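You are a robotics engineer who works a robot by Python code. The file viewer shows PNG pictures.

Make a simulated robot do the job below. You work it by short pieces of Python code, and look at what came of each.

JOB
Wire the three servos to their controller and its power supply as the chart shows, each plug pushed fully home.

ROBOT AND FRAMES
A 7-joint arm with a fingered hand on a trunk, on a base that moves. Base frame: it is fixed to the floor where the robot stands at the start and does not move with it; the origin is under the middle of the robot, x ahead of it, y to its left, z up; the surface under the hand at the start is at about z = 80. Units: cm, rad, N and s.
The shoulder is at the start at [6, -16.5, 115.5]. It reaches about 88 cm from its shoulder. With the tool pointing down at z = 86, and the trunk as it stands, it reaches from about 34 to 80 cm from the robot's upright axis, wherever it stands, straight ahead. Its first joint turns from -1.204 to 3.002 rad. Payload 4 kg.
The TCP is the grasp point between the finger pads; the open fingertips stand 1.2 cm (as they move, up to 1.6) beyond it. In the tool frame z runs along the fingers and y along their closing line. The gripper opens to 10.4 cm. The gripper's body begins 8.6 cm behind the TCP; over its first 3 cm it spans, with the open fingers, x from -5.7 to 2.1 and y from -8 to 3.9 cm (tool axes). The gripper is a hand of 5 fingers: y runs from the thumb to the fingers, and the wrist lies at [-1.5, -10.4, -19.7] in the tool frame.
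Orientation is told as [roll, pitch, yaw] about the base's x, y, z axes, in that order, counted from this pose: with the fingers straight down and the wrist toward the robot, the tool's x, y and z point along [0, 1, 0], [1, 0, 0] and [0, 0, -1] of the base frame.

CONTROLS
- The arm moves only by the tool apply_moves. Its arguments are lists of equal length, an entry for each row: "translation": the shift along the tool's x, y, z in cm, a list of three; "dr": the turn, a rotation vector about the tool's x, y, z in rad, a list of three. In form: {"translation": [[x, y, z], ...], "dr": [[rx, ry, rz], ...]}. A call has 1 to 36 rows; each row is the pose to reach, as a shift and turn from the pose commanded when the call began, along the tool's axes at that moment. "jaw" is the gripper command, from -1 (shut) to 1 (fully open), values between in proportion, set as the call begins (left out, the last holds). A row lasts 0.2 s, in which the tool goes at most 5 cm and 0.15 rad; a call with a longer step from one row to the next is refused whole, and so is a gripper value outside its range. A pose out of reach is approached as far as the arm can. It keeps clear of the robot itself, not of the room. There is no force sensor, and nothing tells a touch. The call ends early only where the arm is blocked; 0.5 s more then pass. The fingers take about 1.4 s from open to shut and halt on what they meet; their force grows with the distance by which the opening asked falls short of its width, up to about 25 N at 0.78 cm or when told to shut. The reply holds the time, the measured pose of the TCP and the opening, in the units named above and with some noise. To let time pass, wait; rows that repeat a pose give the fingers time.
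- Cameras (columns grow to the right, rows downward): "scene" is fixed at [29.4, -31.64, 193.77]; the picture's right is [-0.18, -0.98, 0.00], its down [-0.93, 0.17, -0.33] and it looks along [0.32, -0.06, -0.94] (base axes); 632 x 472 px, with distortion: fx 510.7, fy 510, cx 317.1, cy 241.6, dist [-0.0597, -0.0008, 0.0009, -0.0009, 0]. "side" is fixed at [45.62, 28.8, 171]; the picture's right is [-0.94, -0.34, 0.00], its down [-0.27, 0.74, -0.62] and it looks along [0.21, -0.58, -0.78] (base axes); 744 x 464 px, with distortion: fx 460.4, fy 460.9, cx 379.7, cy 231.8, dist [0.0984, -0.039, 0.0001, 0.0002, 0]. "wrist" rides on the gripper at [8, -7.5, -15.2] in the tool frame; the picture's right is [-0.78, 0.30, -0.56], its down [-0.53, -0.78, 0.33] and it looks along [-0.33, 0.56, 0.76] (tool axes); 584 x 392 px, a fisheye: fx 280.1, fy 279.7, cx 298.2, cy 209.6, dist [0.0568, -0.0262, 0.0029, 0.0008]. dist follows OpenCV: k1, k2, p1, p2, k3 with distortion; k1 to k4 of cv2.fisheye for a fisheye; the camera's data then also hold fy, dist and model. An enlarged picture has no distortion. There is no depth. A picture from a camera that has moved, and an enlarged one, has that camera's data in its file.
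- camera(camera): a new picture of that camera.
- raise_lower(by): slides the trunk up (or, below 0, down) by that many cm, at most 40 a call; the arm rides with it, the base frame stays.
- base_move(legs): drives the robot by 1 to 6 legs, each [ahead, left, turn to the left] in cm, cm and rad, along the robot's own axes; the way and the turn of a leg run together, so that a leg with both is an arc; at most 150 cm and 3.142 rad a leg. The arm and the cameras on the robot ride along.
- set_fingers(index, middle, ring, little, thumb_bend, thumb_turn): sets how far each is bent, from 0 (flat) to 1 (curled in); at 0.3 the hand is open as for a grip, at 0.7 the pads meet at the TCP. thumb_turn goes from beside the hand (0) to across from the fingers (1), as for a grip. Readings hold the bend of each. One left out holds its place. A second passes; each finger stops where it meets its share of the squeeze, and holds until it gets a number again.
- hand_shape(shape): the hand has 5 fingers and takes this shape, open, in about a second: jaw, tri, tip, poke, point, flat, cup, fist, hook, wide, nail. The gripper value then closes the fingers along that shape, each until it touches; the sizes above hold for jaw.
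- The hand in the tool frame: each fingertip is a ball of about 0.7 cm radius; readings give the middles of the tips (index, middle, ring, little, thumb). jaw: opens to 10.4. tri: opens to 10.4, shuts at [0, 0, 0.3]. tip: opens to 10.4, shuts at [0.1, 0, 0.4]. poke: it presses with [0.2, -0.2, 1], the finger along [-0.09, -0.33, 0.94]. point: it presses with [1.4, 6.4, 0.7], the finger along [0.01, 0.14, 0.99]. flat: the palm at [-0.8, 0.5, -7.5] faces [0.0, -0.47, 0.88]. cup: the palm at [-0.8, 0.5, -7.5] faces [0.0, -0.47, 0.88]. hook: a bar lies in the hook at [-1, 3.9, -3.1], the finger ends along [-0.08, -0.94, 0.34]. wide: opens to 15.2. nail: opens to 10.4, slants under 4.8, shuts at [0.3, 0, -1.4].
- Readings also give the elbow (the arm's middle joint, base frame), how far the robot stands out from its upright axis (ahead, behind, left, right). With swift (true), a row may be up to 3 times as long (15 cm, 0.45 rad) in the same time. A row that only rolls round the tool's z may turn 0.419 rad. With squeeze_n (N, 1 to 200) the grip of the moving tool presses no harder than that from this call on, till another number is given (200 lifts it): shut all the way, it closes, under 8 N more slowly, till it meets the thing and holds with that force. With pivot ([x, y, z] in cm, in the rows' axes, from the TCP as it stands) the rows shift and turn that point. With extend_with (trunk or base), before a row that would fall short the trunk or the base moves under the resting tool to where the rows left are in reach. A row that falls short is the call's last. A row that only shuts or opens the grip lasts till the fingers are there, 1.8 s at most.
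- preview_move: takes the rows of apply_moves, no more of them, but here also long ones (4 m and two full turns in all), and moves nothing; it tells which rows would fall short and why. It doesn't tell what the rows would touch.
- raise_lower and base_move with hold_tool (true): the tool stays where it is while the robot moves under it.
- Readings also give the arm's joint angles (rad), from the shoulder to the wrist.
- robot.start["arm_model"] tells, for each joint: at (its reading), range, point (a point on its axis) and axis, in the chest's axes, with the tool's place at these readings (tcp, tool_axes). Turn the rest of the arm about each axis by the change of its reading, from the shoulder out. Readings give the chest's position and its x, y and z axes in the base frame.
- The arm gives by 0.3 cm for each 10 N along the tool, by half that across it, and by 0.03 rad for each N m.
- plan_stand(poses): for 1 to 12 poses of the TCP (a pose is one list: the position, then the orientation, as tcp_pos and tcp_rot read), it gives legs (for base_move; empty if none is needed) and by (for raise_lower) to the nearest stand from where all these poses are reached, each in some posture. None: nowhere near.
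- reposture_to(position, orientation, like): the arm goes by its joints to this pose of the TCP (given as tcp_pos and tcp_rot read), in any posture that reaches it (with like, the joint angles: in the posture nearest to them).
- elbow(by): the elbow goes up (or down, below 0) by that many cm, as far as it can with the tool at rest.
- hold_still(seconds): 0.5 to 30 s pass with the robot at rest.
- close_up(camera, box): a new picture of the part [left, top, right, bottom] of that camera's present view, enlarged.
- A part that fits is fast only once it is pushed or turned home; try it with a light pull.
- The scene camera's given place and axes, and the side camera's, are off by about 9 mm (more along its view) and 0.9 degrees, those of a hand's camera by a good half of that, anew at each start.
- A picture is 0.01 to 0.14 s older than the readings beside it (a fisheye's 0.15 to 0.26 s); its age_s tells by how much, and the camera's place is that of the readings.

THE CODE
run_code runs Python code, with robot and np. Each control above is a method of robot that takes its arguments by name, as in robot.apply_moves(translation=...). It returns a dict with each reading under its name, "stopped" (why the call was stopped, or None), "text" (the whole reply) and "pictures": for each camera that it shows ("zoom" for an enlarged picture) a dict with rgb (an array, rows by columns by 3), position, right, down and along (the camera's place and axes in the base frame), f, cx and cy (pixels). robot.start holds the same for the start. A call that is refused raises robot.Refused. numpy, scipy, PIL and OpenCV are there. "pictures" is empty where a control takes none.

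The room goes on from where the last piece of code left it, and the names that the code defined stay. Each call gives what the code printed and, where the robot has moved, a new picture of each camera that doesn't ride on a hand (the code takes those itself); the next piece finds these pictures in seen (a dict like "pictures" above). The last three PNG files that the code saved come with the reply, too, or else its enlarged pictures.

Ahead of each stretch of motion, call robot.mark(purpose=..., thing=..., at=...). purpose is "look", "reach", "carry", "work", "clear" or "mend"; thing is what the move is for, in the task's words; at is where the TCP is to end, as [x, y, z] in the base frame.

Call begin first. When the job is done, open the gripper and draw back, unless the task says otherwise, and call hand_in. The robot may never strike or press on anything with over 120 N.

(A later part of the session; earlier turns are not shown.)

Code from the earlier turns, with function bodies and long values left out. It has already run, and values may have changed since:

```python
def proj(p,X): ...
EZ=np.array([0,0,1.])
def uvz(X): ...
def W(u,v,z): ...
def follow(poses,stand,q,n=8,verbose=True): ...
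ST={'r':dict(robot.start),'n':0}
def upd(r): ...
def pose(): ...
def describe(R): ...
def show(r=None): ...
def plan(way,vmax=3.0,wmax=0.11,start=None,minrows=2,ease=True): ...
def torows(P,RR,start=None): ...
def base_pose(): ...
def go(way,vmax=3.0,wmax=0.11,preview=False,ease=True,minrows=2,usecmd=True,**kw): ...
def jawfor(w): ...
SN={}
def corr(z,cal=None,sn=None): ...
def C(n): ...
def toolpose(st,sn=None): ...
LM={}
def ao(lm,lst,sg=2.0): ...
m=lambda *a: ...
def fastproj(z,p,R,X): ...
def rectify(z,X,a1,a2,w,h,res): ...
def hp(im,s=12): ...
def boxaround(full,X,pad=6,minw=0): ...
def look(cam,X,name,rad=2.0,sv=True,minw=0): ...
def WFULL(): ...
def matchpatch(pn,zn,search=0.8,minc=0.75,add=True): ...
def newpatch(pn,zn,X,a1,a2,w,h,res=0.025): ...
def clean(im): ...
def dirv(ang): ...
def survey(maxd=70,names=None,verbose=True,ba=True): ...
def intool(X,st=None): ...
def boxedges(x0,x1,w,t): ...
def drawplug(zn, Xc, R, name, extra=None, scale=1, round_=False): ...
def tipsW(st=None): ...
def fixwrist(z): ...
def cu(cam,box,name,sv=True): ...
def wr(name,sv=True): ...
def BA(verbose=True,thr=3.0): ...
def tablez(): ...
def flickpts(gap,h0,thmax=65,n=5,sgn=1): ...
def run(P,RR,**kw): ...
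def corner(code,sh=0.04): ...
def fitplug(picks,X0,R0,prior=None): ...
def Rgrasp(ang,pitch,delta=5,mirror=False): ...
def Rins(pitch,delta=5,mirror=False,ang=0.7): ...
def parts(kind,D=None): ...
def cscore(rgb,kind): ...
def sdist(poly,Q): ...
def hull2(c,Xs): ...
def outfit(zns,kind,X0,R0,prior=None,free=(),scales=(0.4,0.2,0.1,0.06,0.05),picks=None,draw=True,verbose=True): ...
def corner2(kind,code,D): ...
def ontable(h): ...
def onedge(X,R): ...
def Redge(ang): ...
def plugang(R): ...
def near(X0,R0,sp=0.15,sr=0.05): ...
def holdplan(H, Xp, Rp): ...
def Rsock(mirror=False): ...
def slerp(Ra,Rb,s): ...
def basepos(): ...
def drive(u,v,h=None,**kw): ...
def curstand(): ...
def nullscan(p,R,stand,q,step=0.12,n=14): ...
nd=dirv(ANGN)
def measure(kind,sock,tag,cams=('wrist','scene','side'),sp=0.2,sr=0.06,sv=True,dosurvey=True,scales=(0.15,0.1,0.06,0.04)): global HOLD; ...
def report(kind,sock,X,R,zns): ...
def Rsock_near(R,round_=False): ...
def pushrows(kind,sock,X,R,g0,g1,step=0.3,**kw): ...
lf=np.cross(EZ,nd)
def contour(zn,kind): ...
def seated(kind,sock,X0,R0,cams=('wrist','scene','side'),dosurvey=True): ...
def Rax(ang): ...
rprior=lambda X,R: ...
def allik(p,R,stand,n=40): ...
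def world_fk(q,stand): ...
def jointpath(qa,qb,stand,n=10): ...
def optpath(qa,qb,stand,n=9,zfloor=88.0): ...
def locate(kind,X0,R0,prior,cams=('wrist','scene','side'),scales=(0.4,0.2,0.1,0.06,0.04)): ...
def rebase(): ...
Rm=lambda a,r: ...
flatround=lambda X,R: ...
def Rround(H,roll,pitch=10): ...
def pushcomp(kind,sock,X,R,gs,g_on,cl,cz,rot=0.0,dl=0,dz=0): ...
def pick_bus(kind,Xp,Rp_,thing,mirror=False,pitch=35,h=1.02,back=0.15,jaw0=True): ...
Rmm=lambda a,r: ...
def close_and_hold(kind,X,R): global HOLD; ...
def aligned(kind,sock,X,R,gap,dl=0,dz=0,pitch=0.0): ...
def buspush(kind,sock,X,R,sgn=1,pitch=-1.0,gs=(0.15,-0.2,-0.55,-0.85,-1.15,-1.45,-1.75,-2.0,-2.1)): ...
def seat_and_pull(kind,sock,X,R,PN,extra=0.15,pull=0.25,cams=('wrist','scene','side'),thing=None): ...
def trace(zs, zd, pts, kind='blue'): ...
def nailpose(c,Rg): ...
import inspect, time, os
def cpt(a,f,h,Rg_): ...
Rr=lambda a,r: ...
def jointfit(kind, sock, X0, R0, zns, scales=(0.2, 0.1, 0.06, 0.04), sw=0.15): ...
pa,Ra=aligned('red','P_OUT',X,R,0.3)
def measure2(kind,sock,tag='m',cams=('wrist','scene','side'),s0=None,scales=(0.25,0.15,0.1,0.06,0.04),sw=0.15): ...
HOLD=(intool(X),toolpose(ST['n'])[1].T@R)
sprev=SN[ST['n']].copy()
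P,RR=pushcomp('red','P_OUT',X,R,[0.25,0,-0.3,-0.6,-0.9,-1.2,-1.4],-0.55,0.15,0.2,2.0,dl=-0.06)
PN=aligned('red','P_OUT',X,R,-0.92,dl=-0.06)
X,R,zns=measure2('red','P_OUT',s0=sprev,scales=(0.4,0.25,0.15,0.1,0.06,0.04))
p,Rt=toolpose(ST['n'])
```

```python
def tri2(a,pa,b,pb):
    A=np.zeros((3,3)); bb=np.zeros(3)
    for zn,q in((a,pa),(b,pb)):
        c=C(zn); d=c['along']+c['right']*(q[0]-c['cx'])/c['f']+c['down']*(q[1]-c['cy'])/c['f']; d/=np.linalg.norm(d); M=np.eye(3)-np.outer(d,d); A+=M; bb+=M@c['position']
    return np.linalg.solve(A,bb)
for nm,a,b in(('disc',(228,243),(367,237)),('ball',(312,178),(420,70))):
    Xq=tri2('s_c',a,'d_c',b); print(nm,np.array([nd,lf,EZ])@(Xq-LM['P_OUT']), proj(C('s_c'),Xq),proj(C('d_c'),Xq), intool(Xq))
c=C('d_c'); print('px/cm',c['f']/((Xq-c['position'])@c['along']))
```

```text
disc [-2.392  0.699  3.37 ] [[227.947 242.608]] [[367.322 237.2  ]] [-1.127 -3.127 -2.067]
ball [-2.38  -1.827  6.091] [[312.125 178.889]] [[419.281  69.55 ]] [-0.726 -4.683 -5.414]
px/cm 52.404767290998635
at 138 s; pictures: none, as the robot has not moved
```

```python
p0,R0=base_pose(); sprev=SN[ST['n']].copy()
robot.mark(purpose='work',thing='red cable plug into POWER OUT (press home)',at=(p0+0.8*nd).tolist())
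adj=-0.06*lf-0.06*EZ
P=np.array([p0+0.5*adj,p0+adj+0.1*nd,p0+adj+0.45*nd,p0+adj+0.75*nd])
run(P,np.array([R0]*4),jaw=-1,squeeze_n=25)
time.sleep(0.3)
HOLD=(intool(X,ST['n']-1),toolpose(ST['n']-1)[1].T@R)
X,R,zns=measure2('red','P_OUT',cams=('scene','side'),s0=sprev,scales=(0.5,0.4,0.25,0.15,0.1,0.06,0.04))
```

```text
4 rows; off [-0.841  0.106 -0.062] rot [-0.003 -0.003  0.004]
t 138.8 stopped None uvz [85.496 22.412 83.99 ] ang -12.1 pitch -3.4 roll 66.5 w 0.46 q [1.51, 0.393, -1.627, 1.21, -1.339, 1.016, -0.417] chest [ 20.885   2.846 106.61 ]
  tips [[0.37, 0.82, -1.39], [-0.79, -0.13, -5.82], [-2.54, -0.3, -6.47], [-3.76, -0.63, -7.01], [0.18, -1.23, -1.57]] bend [0.75, 1.0, 1.0, 1.0, 0.5, 1.0]
patches 0
plug [84.96  21.32  84.635] ang -2.4 pitch -3.7 tilt 68.5 {'sc67_m': (123, 0.008), 'si67_m': (67, 0.005)} sd [0.014 0.006 0.016 0.01  0.012 0.004 0.15  0.15  0.15 ] hand offset [ 0.228 -0.172  0.266]
in hand [-0.576  0.101 -1.11 ]
nose-socket (in,left,up) [0.561 0.01  0.002] front [-0.356  0.057  0.061]
shift [-0.205  0.036  0.164]
at 139 s; pictures: scene, side, m.png
```

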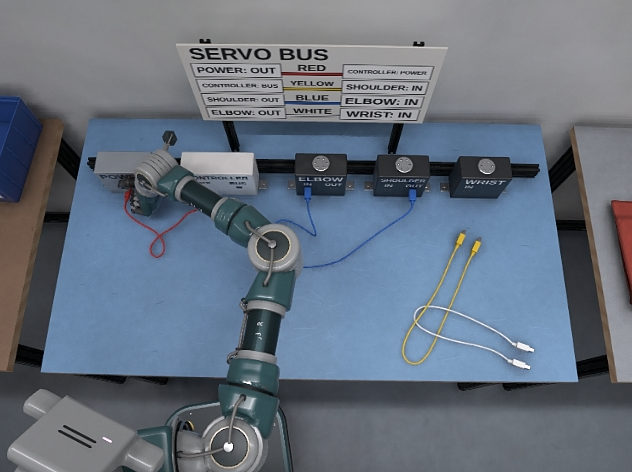

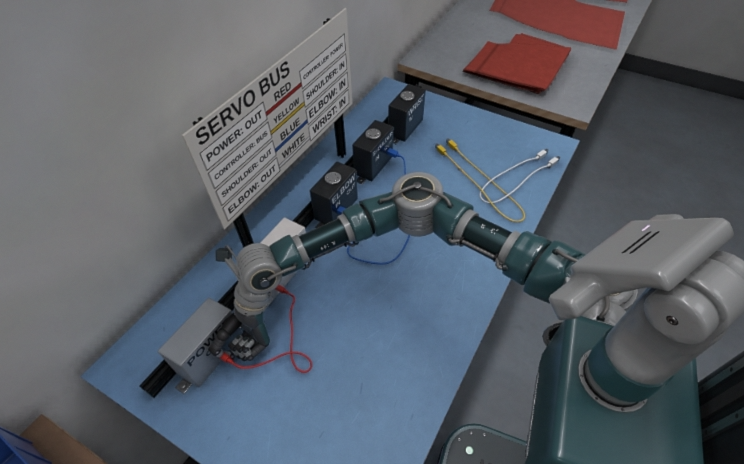

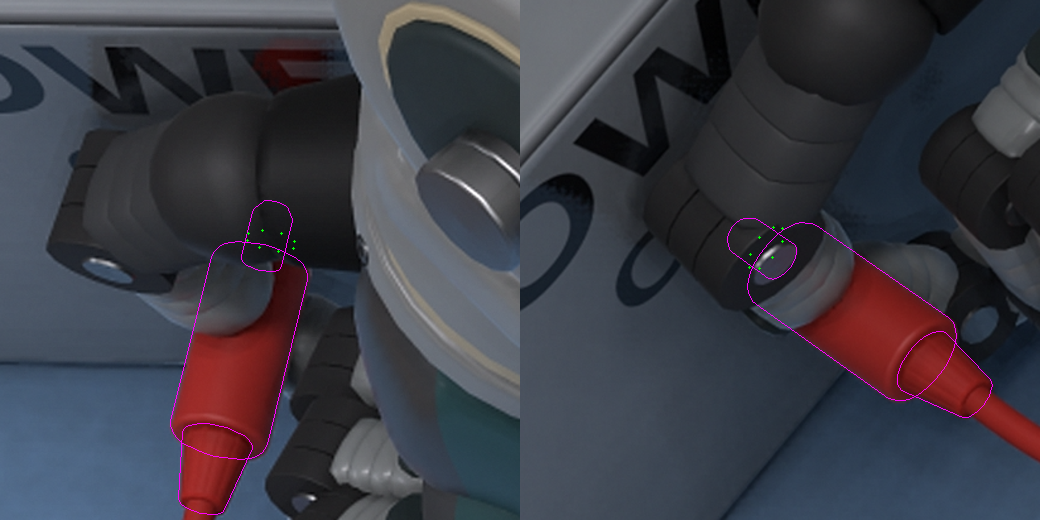

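```python
p0,R0=base_pose(); sprev=SN[ST['n']].copy(); Xs,Rs=X.copy(),R.copy()
Rn=PN[1]
axp=LM['P_OUT']-nd*(0.356+1.4+0.4)          # on the socket's axis, 0.4 behind the barrel's middle
TM=np.array([0.25,-0.1,-1.45])
# commanded pose of the last unloaded state (65) differs from the true one by this much
off65=toolpose(65)[0]-pa; print(uvz(off65))
pg=axp-Rn@TM-off65
print(uvz(p0),uvz(pg))
robot.mark(purpose='mend',thing='red cable plug in POWER OUT (new grip farther back)',at=pg.tolist())
run(np.array([p0-0.45*nd-0.05*lf-0.05*EZ]),np.array([R0]))
p1,R1=base_pose()
run(np.array([p1,p1-0.1*nd,(p1+pg)/2,pg]),np.array([R1,R1,slerp(R1,Rn,0.5),Rn]),jaw=jawfor(2.0))
time.sleep(0.6)
n=ST['n']; SN[n]=sprev.copy(); HOLD=(intool(Xs),toolpose(n)[1].T@Rs)
X,R,zns=measure2('red','P_OUT',s0=sprev,scales=(0.4,0.25,0.15,0.1,0.06,0.04))
print('tips in plug',(tipsW()[[0,4]]-X)@np.array([nd,lf,EZ]).T)
```

```text
[-0.107 -0.274  0.239]
[86.338 22.306 84.052] [84.673 22.788 83.599]
1 rows; off [-0.404  0.066  0.038] rot [-0.004 -0.005 -0.002]
t 139.3 stopped None uvz [85.484 22.318 84.04 ] ang -12.4 pitch -3.3 roll 66.5 w 0.46 q [1.51, 0.4, -1.628, 1.227, -1.347, 1.007, -0.403] chest [ 20.965   2.902 106.54 ]
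  tips [[0.37, 0.82, -1.39], [-0.79, -0.13, -5.82], [-2.54, -0.3, -6.47], [-3.76, -0.63, -7.01], [0.18, -1.23, -1.57]] bend [0.75, 1.0, 1.0, 1.0, 0.5, 1.0]
4 rows; off [-0.276 -0.074  0.081] rot [-0.004 -0.001 -0.003]
t 141.4 stopped None uvz [84.397 22.715 83.68 ] ang -12.5 pitch -1.8 roll 67.0 w 2.1 q [1.518, 0.417, -1.662, 1.302, -1.391, 0.956, -0.339] chest [ 21.101   2.939 106.91 ]
  tips [[0.28, 1.68, -1.47], [-0.88, -0.45, -4.68], [-2.52, -0.73, -5.46], [-3.62, -0.83, -6.21], [0.22, -1.79, -1.46]] bend [0.72, 0.93, 0.95, 0.96, 0.5, 1.0]
patches 0
plug [84.995 21.199 84.48 ] ang 1.5 pitch -0.2 tilt 68.7 {'wr69_m': (20, 0.003), 'sc69_m': (63, 0.006), 'si69_m': (34, 0.005)} sd [0.019 0.007 0.024 0.012 0.024 0.008 0.15  0.112 0.102] hand offset [ 0.231 -0.183  0.253]
in hand [ 0.629 -0.046 -1.347]
nose-socket (in,left,up) [ 0.603  0.048 -0.013] front [-0.317  0.032 -0.009]
shift [ 0.061  0.168 -0.038]
tips in plug [[-0.564 -0.677 -1.529]
 [-0.218  0.641  1.662]]
at 141 s; pictures: scene, side, m.png
```

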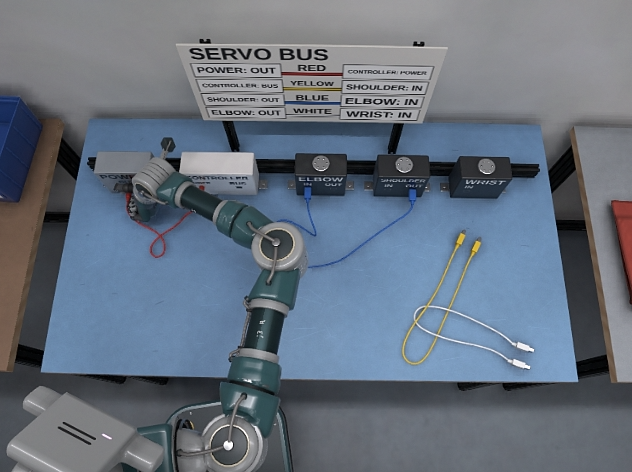

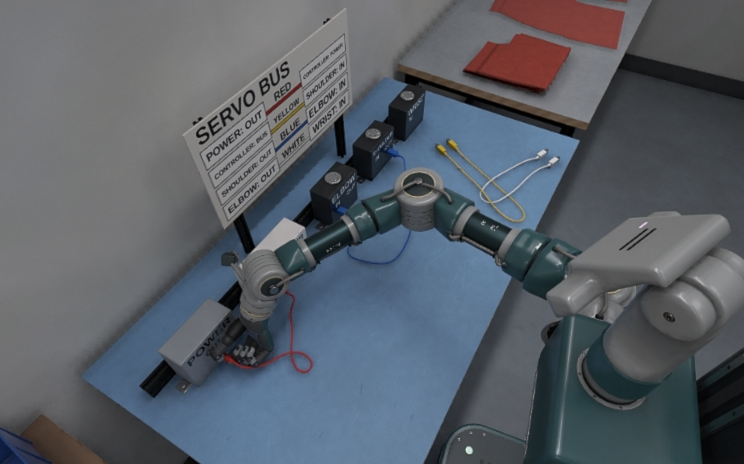

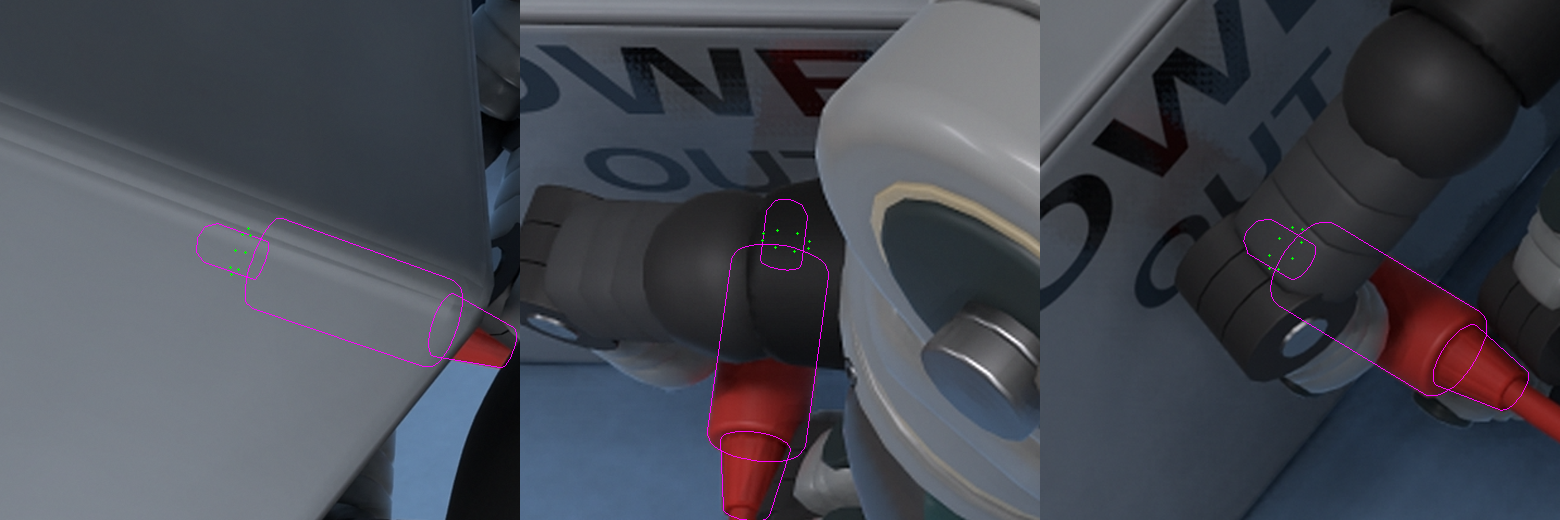

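```python
p0,R0=base_pose(); sprev=SN[ST['n']].copy()
robot.mark(purpose='work',thing='red cable plug into POWER OUT (press home)',at=(p0+0.32*nd).tolist())
HOLD=(intool(X),toolpose(ST['n'])[1].T@R)
run(np.array([p0]),np.array([R0]),jaw=-1,squeeze_n=22)
time.sleep(0.3)
X,R,zns=measure2('red','P_OUT',cams=('scene','side'),s0=sprev)
print('tips in plug',(tipsW()[[0,4]]-X)@np.array([nd,lf,EZ]).T)
```

```text
1 rows; off [-0.236  0.138 -0.039] rot [-0.    -0.    -0.005]
t 142.9 stopped None uvz [84.436 22.926 83.56 ] ang -12.6 pitch -1.9 roll 67.2 w 0.54 q [1.517, 0.417, -1.66, 1.302, -1.389, 0.956, -0.34] chest [ 21.132   2.986 106.9  ]
  tips [[0.43, 0.7, -1.39], [-0.75, -0.29, -5.31], [-2.5, -0.78, -6.04], [-3.52, -0.65, -6.68], [0.22, -1.22, -1.61]] bend [0.75, 0.97, 0.98, 1.0, 0.5, 1.0]
patches 0
plug [84.995 21.073 84.419] ang 4.2 pitch 0.9 tilt 68.9 {'sc70_m': (35, 0.005), 'si70_m': (23, 0.002)} sd [0.02  0.013 0.051 0.011 0.034 0.009 0.15  0.15  0.15 ] hand offset [ 0.231 -0.183  0.253]
in hand [ 0.663  0.024 -1.68 ]
nose-socket (in,left,up) [ 0.597  0.031 -0.027] front [-0.321 -0.028 -0.041]
shift [ 0.034  0.07  -0.333]
tips in plug [[-0.25   0.064 -0.728]
 [-0.271  0.624  1.134]]
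at 143 s; pictures: scene, side, m.png
```

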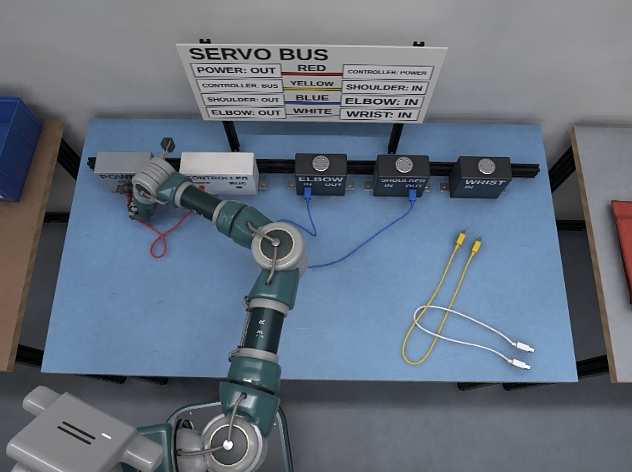

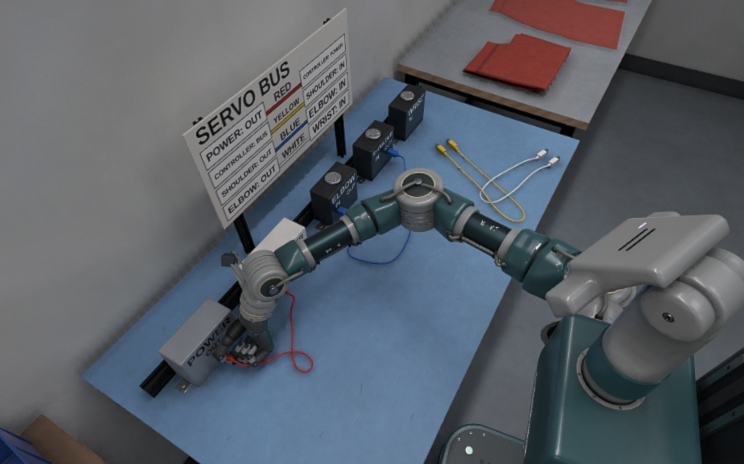

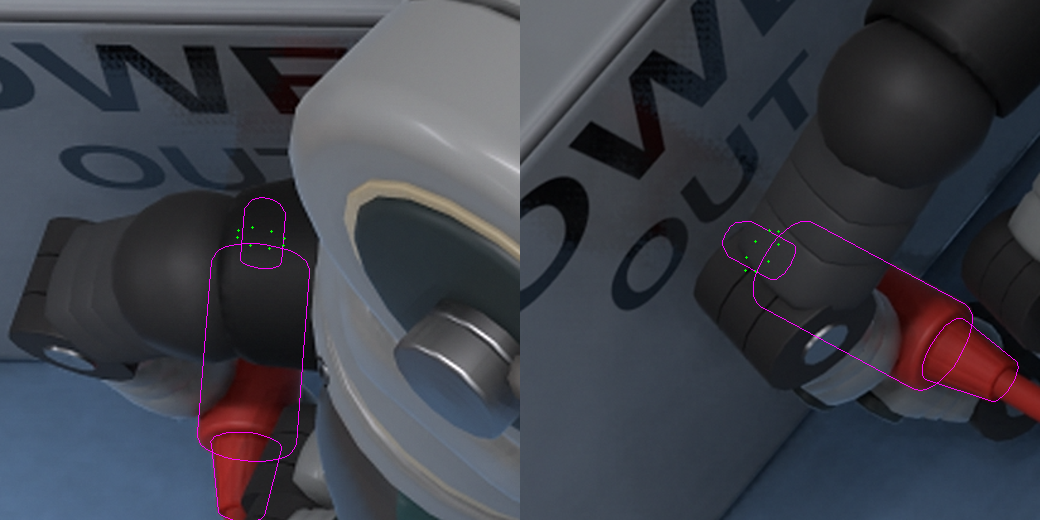

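```python
look('scene',X-0.8*nd,'s_c',3.5); look('side',X-0.8*nd,'d_c',3.5); look('wrist',X-1.2*nd,'w_c',3.5)
```

```text
at 143 s; pictures: s_c.png, d_c.png, w_c.png
```

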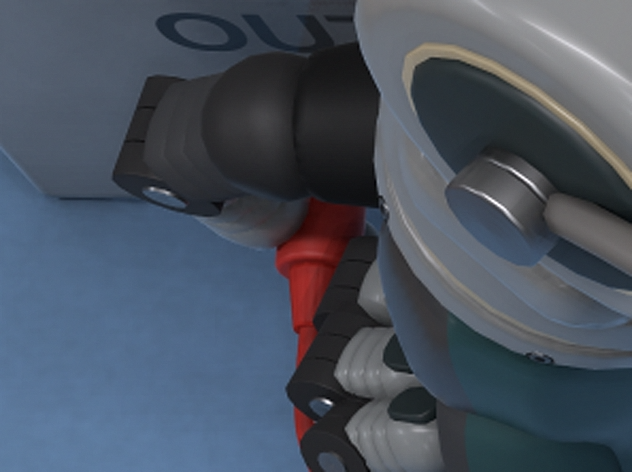

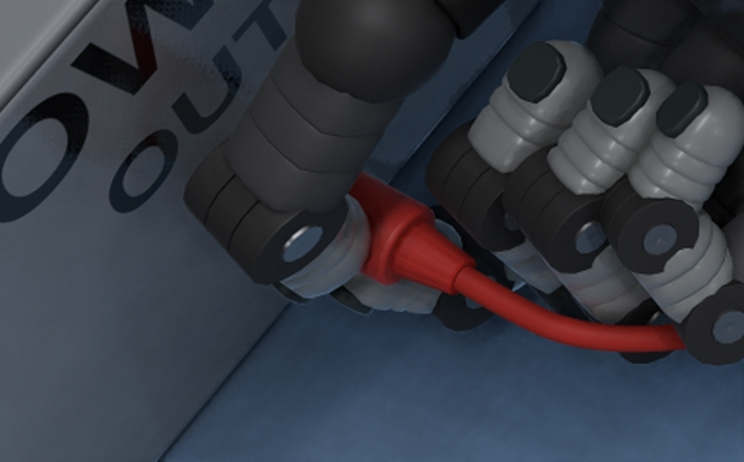

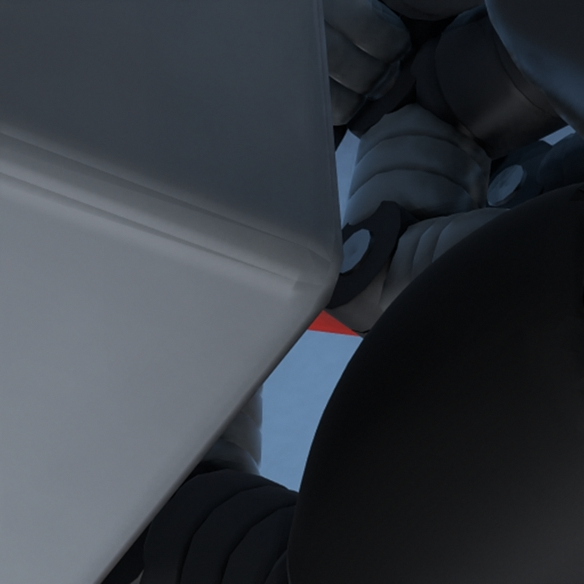

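```python
p0,R0=base_pose(); HOLD=(intool(X),toolpose(ST['n'])[1].T@R); pN=p0.copy()
adj=0.15*lf+0.05*EZ
P=np.array([p0+0.6*adj+0.15*nd,p0+adj+0.4*nd,p0+adj+0.65*nd,p0+adj+0.85*nd])
run(P,np.array([R0]*4))
time.sleep(0.3)
X,R,zns=measure2('red','P_OUT',cams=('scene','side'),s0=sprev,scales=(0.4,0.25,0.15,0.1,0.06,0.04))
print('tips in plug',(tipsW()[[0,4]]-X)@np.array([nd,lf,EZ]).T)
```

```text
4 rows; off [-0.591  0.578 -0.239] rot [-0.005 -0.004  0.006]
t 144.4 stopped None uvz [84.93  23.523 83.41 ] ang -12.0 pitch -1.6 roll 67.0 w 0.0 q [1.51, 0.393, -1.655, 1.257, -1.382, 0.96, -0.372] chest [ 21.016   3.004 106.94 ]
  tips [[0.45, 0.2, -1.48], [-0.81, -0.09, -5.96], [-2.52, -0.43, -6.65], [-3.68, -0.45, -7.02], [0.07, -0.71, -1.66]] bend [0.77, 1.0, 1.0, 1.0, 0.5, 1.0]
patches 0
plug [85.176 21.15  84.361] ang 3.0 pitch 1.7 tilt 68.7 {'sc71_m': (35, 0.004), 'si71_m': (18, 0.005)} sd [0.02  0.013 0.051 0.01  0.031 0.008 0.15  0.15  0.15 ] hand offset [ 0.231 -0.183  0.253]
in hand [ 0.449  0.179 -2.247]
nose-socket (in,left,up) [ 0.78   0.058 -0.053] front [-0.138  0.018 -0.08 ]
shift [-0.214  0.155 -0.567]
tips in plug [[ 0.143  0.684 -0.318]
 [-0.162  0.944  0.6  ]]
at 145 s; pictures: scene, side, m.png
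```

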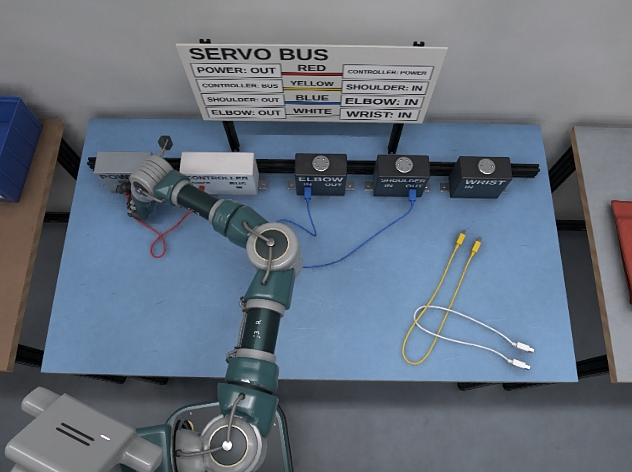

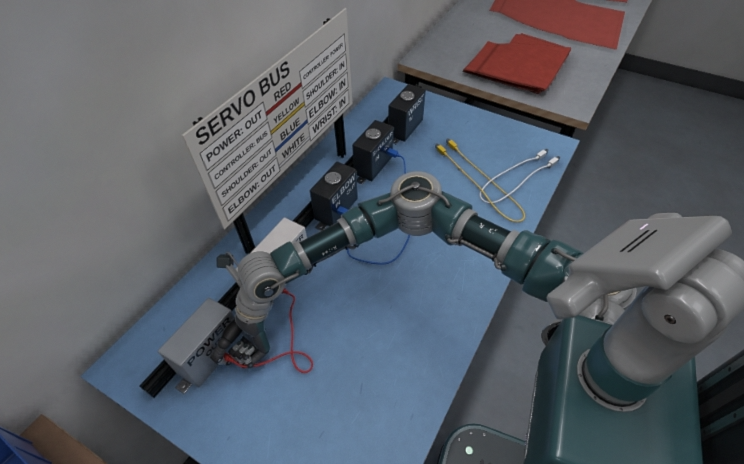

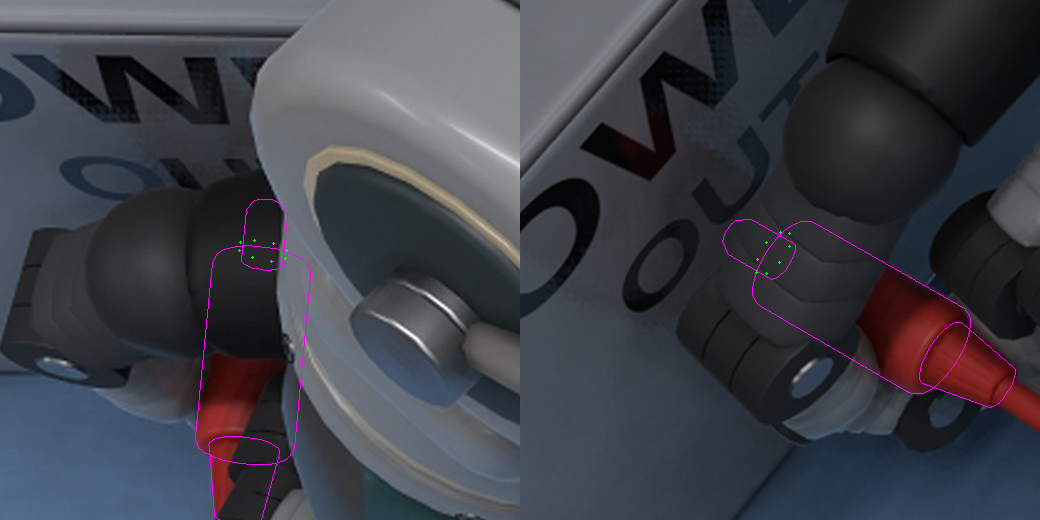

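```python
p0,R0=base_pose()
# pN: commanded pose at which the open tips' middle was at (-0.39,-0.02,+0.07) from the plug's middle (then 0.32 short of home)
pb=pN+nd*(0.39+0.18-1.4-0.95)-0.08*Rn[:,2]-0.04*EZ
robot.mark(purpose='mend',thing='red cable plug in POWER OUT (fingertips behind its shoulder)',at=pb.tolist())
p1=p0-0.35*nd-0.15*lf
run(np.array([p1,p1-0.1*nd-0.05*lf,(p1+pb)/2,pb]),np.array([R0]*4),jaw=jawfor(1.8))
time.sleep(0.6)
n=ST['n']; SN[n]=sprev.copy(); Xs=LM['P_OUT']-1.54*nd; Rs=Rsock_near(R,True); HOLD=(intool(Xs),toolpose(n)[1].T@Rs)
X,R,zns=measure2('red','P_OUT',s0=sprev,scales=(0.25,0.15,0.1,0.06,0.04))
print('tips in plug',(tipsW()[[0,4]]-X)@np.array([nd,lf,EZ]).T)
```

```text
4 rows; off [-0.178 -0.067  0.14 ] rot [-0.005 -0.01  -0.005]
t 145.8 stopped None uvz [82.7   22.634 83.73 ] ang -12.6 pitch -1.3 roll 67.2 w 2.03 q [1.529, 0.447, -1.676, 1.391, -1.433, 0.937, -0.269] chest [ 21.183   2.833 106.99 ]
  tips [[0.33, 1.72, -1.41], [-0.8, -0.43, -4.67], [-2.49, -0.72, -5.62], [-3.76, -0.76, -6.33], [0.38, -1.68, -1.5]] bend [0.72, 0.93, 0.95, 0.97, 0.5, 1.0]
patches 1
plug [85.222 21.16  84.373] ang 2.3 pitch 3.5 tilt 68.6 {'wr72_m': (129, 0.012), 'sc72_m': (33, 0.005), 'si72_m': (22, 0.004)} sd [0.04  0.01  0.018 0.01  0.009 0.004 0.047 0.082 0.083] hand offset [ 0.124 -0.137  0.164]
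in hand [ 2.618 -0.191 -0.936]
nose-socket (in,left,up) [0.825 0.034 0.029] front [-0.093  0.005 -0.027]
shift [ 0.169  0.034 -0.039]
tips in plug [[-2.529 -0.629 -1.523]
 [-2.132  0.55   1.642]]
at 146 s; pictures: scene, side, m.png
```

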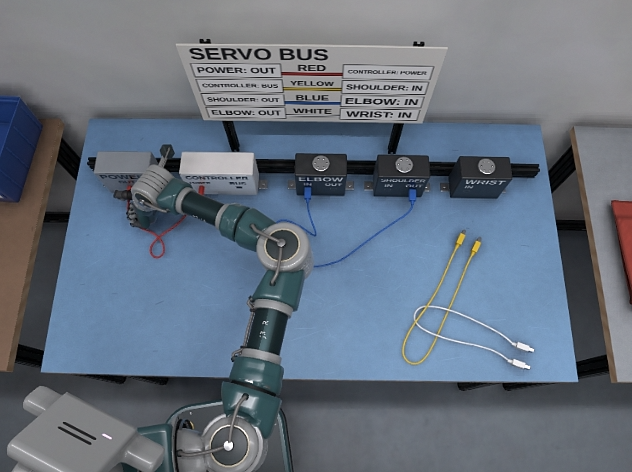

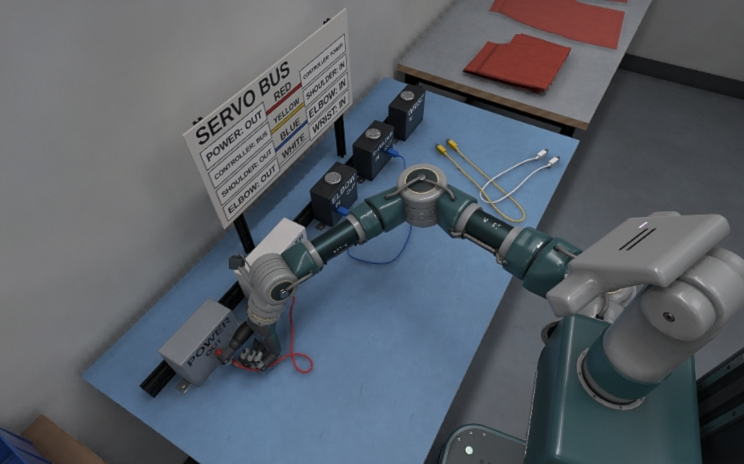

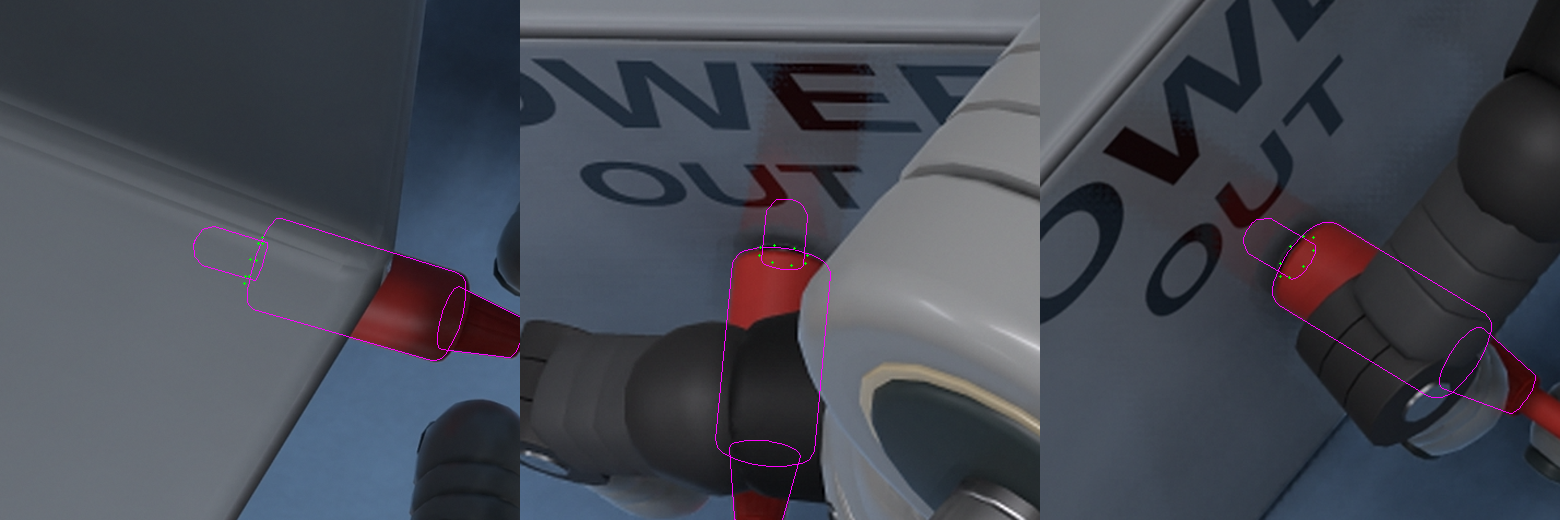

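```python
p0,R0=base_pose(); sprev=SN[ST['n']].copy(); Xs,Rs=X.copy(),R.copy()
robot.mark(purpose='work',thing='red cable plug into POWER OUT (press home)',at=(p0+0.55*nd).tolist())
run(np.array([p0]),np.array([R0]),jaw=jawfor(0.5),squeeze_n=12)
print('tips in plug',(toolpose(ST['n'])[0]+sprev[:3]+np.array(ST['r']['fingertips'])[[0,4]]@toolpose(ST['n'])[1].T-X)@np.array([nd,lf,EZ]).T)
adj=0.04*lf+0.05*EZ
P=np.array([p0+0.5*adj+0.3*nd,p0+adj+0.55*nd,p0+adj+0.8*nd,p0+adj+1.0*nd])
run(P,np.array([R0]*4))
time.sleep(0.4)
n=ST['n']; SN[n]=sprev.copy(); Xs=LM['P_OUT']-1.42*nd; HOLD=(intool(Xs),toolpose(n)[1].T@Rs)
X,R,zns=measure2('red','P_OUT',s0=sprev,scales=(0.2,0.15,0.1,0.06,0.04))
print('tips in plug',(tipsW()[[0,4]]-X)@np.array([nd,lf,EZ]).T)
```

```text
1 rows; off [-0.327 -0.086  0.   ] rot [-0.002 -0.007 -0.001]
t 147.5 stopped None uvz [82.551 22.615 83.59 ] ang -12.3 pitch -1.6 roll 67.2 w 0.51 q [1.524, 0.447, -1.676, 1.393, -1.431, 0.932, -0.269] chest [ 21.185   2.874 106.99 ]
  tips [[0.39, 0.85, -1.29], [-0.83, -0.39, -4.71], [-2.52, -0.83, -5.56], [-3.63, -0.77, -6.16], [0.33, -0.99, -1.47]] bend [0.75, 0.93, 0.95, 0.96, 0.5, 1.0]
tips in plug [[-2.501 -0.227 -0.915]
 [-2.391  0.308  0.853]]
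4 rows; off [-0.332 -0.01  -0.01 ] rot [-0.003 -0.007 -0.002]
t 148.9 stopped None uvz [83.546 22.74  83.63 ] ang -12.4 pitch -1.5 roll 67.2 w 0.62 q [1.518, 0.429, -1.665, 1.344, -1.414, 0.946, -0.307] chest [ 21.124   2.873 106.99 ]
  tips [[0.31, 1.1, -1.21], [-0.87, -0.36, -4.66], [-2.46, -0.7, -5.52], [-3.63, -0.77, -6.16], [0.1, -1.05, -1.55]] bend [0.74, 0.93, 0.95, 0.96, 0.5, 1.0]
patches 0
plug [85.175 21.179 84.38 ] ang 1.7 pitch 3.8 tilt 68.7 {'wr74_m': (25, 0.005), 'sc74_m': (7, 0.004), 'si74_m': (29, 0.004)} sd [0.027 0.012 0.029 0.01  0.021 0.005 0.067 0.105 0.109] hand offset [ 0.019 -0.079  0.282]
in hand [ 1.876 -0.049 -1.221]
nose-socket (in,left,up) [0.778 0.028 0.048] front [-0.14   0.009 -0.013]
shift [0.012 0.238 0.014]
tips in plug [[-1.65  -0.073 -1.021]
 [-1.685  0.468  1.098]]
at 149 s; pictures: scene, side, m.png
```

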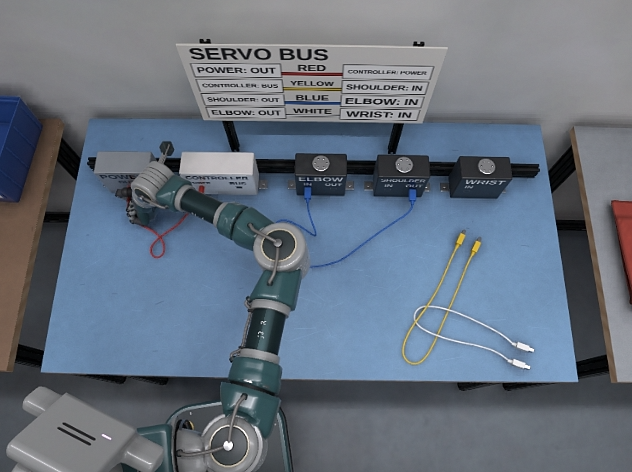

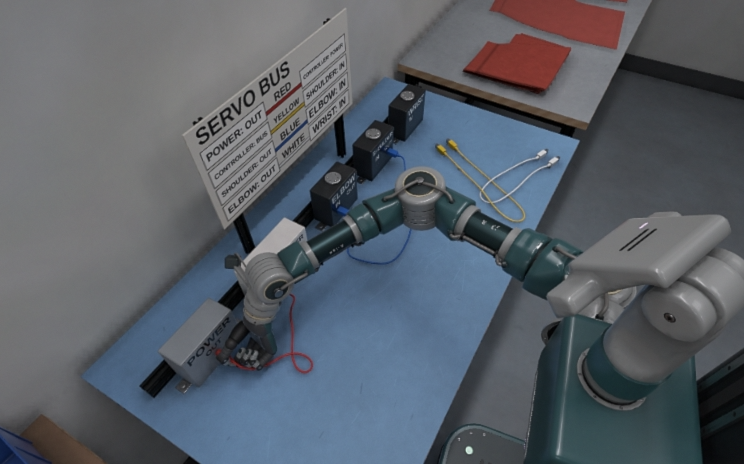

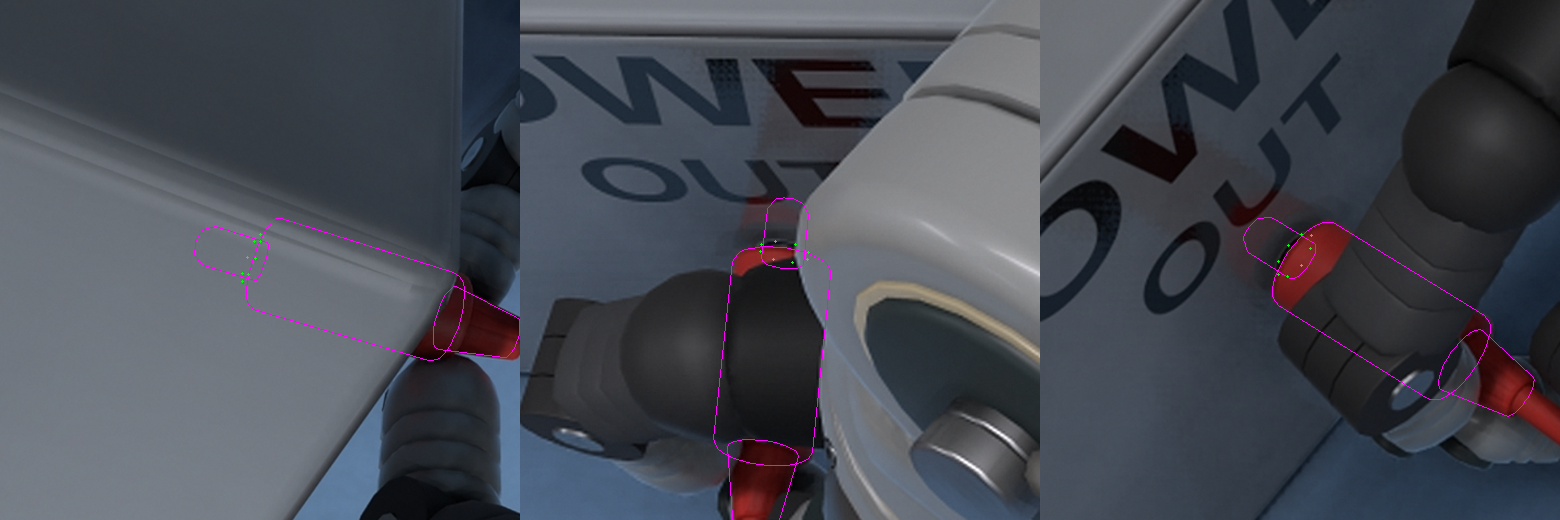

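```python
p0,R0=base_pose(); sprev=SN[ST['n']].copy(); Xs,Rs=X.copy(),R.copy()
adj=-0.10*lf+0.2*EZ
P=np.array([p0+adj-0.1*nd,p0+adj+0.1*nd,p0+adj+0.3*nd,p0+adj+0.45*nd])
run(P,np.array([R0]*4),jaw=-1,squeeze_n=16)
time.sleep(0.3)
n=ST['n']; SN[n]=sprev.copy(); Xs=LM['P_OUT']-1.42*nd; Rs=Rsock_near(Rs,True); HOLD=(intool(Xs),toolpose(n)[1].T@Rs)
X,R,zns=measure2('red','P_OUT',s0=sprev,scales=(0.2,0.15,0.1,0.06,0.04))
print('tips in plug',(tipsW()[[0,4]]-X)@np.array([nd,lf,EZ]).T)
```

```text
4 rows; off [-0.694  0.308 -0.32 ] rot [-0.004  0.     0.003]
t 150.2 stopped None uvz [83.634 22.961 83.52 ] ang -12.1 pitch -1.9 roll 66.9 w 0.04 q [1.515, 0.424, -1.66, 1.326, -1.401, 0.955, -0.323] chest [ 20.961   2.973 106.93 ]
  tips [[0.49, 0.48, -1.56], [-0.77, -0.35, -5.7], [-2.5, -0.63, -6.44], [-3.57, -0.73, -6.95], [-0.04, -0.54, -1.76]] bend [0.76, 0.99, 1.0, 1.0, 1.0, 1.0]
patches 0
plug [85.365 20.936 84.731] ang 8.8 pitch -11.0 tilt 69.5 {'wr75_m': (10, 0.026), 'sc75_m': (3, 0.003), 'si75_m': (30, 0.007)} sd [0.054 0.027 0.061 0.013 0.048 0.025 0.087 0.143 0.144] hand offset [ 0.082 -0.11   0.213]
in hand [ 1.976 -0.38  -1.826]
nose-socket (in,left,up) [ 0.904  0.065 -0.199] front [ 0.011 -0.065 -0.023]
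shift [ 0.047 -0.203 -0.331]
tips in plug [[-1.499  0.237 -0.846]
 [-1.937  0.555  0.188]]
at 150 s; pictures: scene, side, m.png
```

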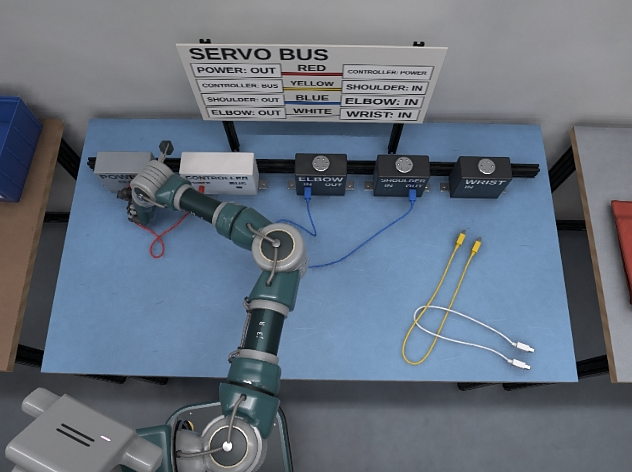

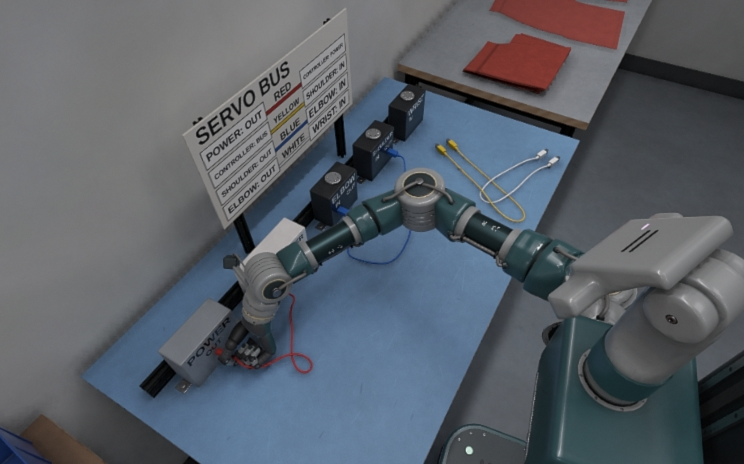

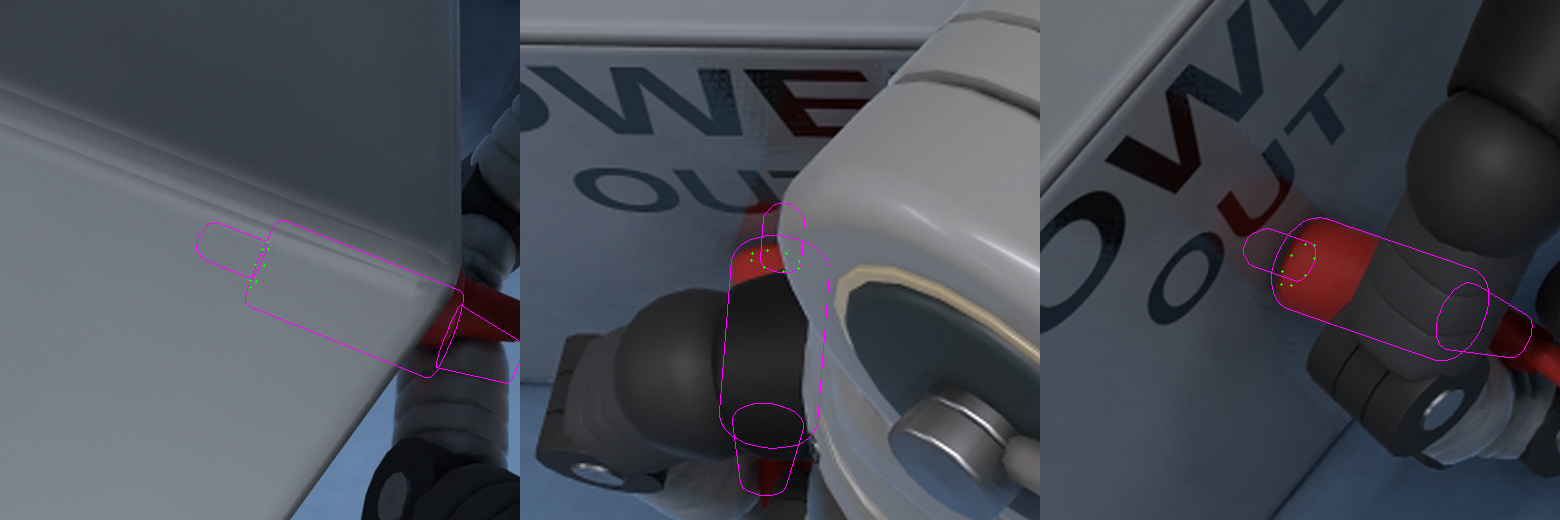

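```python
look('side',LM['P_OUT']-1.5*nd,'d_c',3.0); look('scene',LM['P_OUT']-1.5*nd,'s_c',3.0); look('wrist',LM['P_OUT']-3.5*nd,'w_c',3.0)
```

```text
at 150 s; pictures: d_c.png, s_c.png, w_c.png
```

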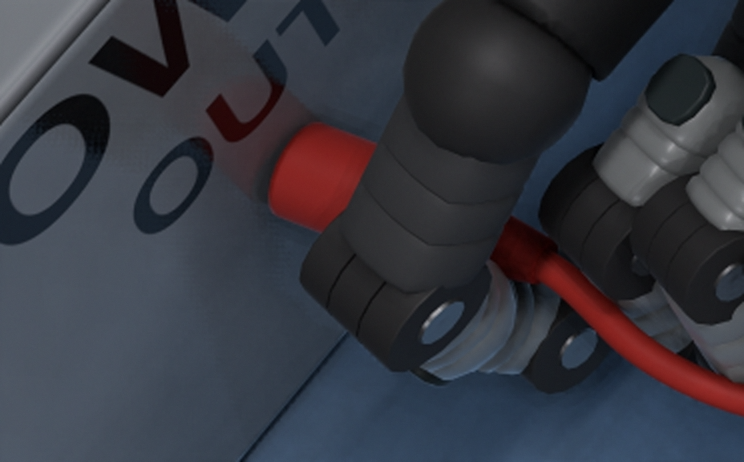

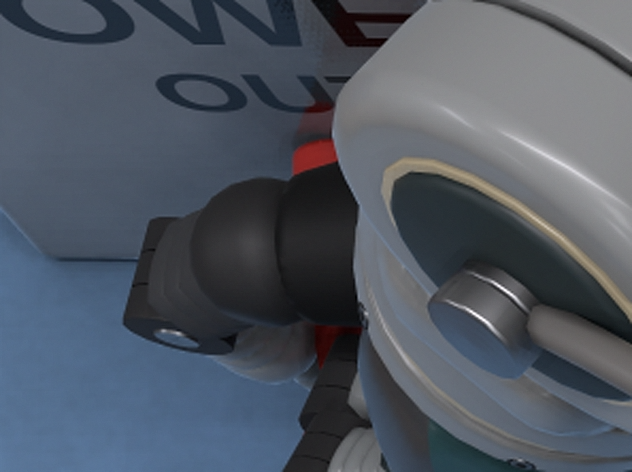

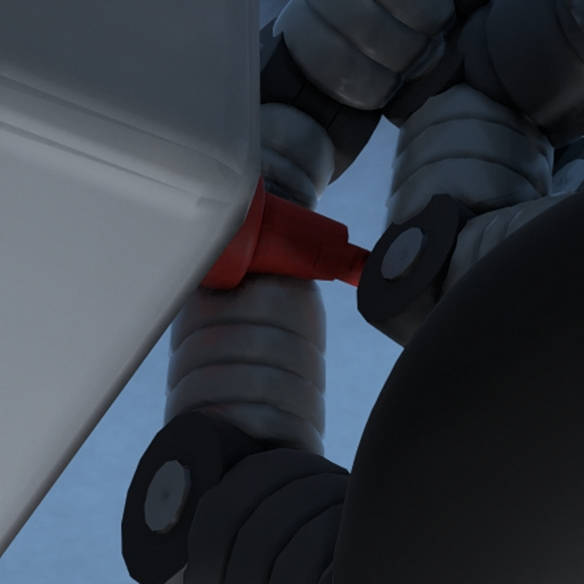

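```python
p0,R0=base_pose()
# at commanded pb the open tips' middle was (-2.33,-0.04,+0.06) from the plug's middle at (85.222,21.16,84.373)
Xh=LM['P_OUT']-1.4*nd; X72=W(85.222,21.16,84.373)
mid72=X72+(-2.33)*nd-0.04*lf+0.06*EZ
pg=pb+(Xh-0.45*nd-0.42*R0[:,2]-mid72)
print(uvz(pg),uvz(p0),uvz(pN))
robot.mark(purpose='work',thing='red cable plug in POWER OUT (grip for a last press and a light pull)',at=pg.tolist())
p1=p0-0.3*nd
run(np.array([p1,p1-0.1*lf,(p1+pg)/2,pg]),np.array([R0]*4),jaw=jawfor(1.9))
time.sleep(0.6)
n=ST['n']; SN[n]=sprev.copy(); Rs=Rsock_near(Rs,True); HOLD=(intool(Xh),toolpose(n)[1].T@Rs)
X,R,zns=measure2('red','P_OUT',s0=sprev,scales=(0.2,0.15,0.1,0.06,0.04))
print('tips in plug',(tipsW()[[0,4]]-X)@np.array([nd,lf,EZ]).T)
```

```text
[84.77  22.416 83.805] [84.329 22.653 83.84 ] [84.673 22.788 83.599]
4 rows; off [-0.28  -0.122 -0.055] rot [-0.004 -0.003  0.   ]
t 151.6 stopped None uvz [84.49  22.295 83.75 ] ang -12.3 pitch -1.7 roll 67.0 w 2.1 q [1.515, 0.426, -1.653, 1.306, -1.395, 0.963, -0.347] chest [ 21.12   2.79 106.9 ]
  tips [[0.28, 1.76, -1.45], [-0.75, -0.45, -4.76], [-2.52, -0.76, -5.48], [-3.61, -0.82, -6.18], [0.15, -1.76, -1.52]] bend [0.72, 0.93, 0.95, 0.96, 0.5, 1.0]
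patches 0
plug [85.252 21.071 84.485] ang 5.7 pitch 1.4 tilt 68.7 {'wr76_m': (6, 0.004), 'sc76_m': (59, 0.009), 'si76_m': (46, 0.004)} sd [0.019 0.008 0.026 0.011 0.023 0.007 0.149 0.114 0.102] hand offset [ 0.04  -0.136  0.215]
in hand [ 0.918 -0.149 -1.054]
nose-socket (in,left,up) [0.849 0.084 0.054] front [-0.067  0.     0.032]
shift [-0.067 -0.025 -0.105]
tips in plug [[-0.911 -0.933 -1.583]
 [-0.656  0.351  1.688]]
at 152 s; pictures: scene, side, m.png
```

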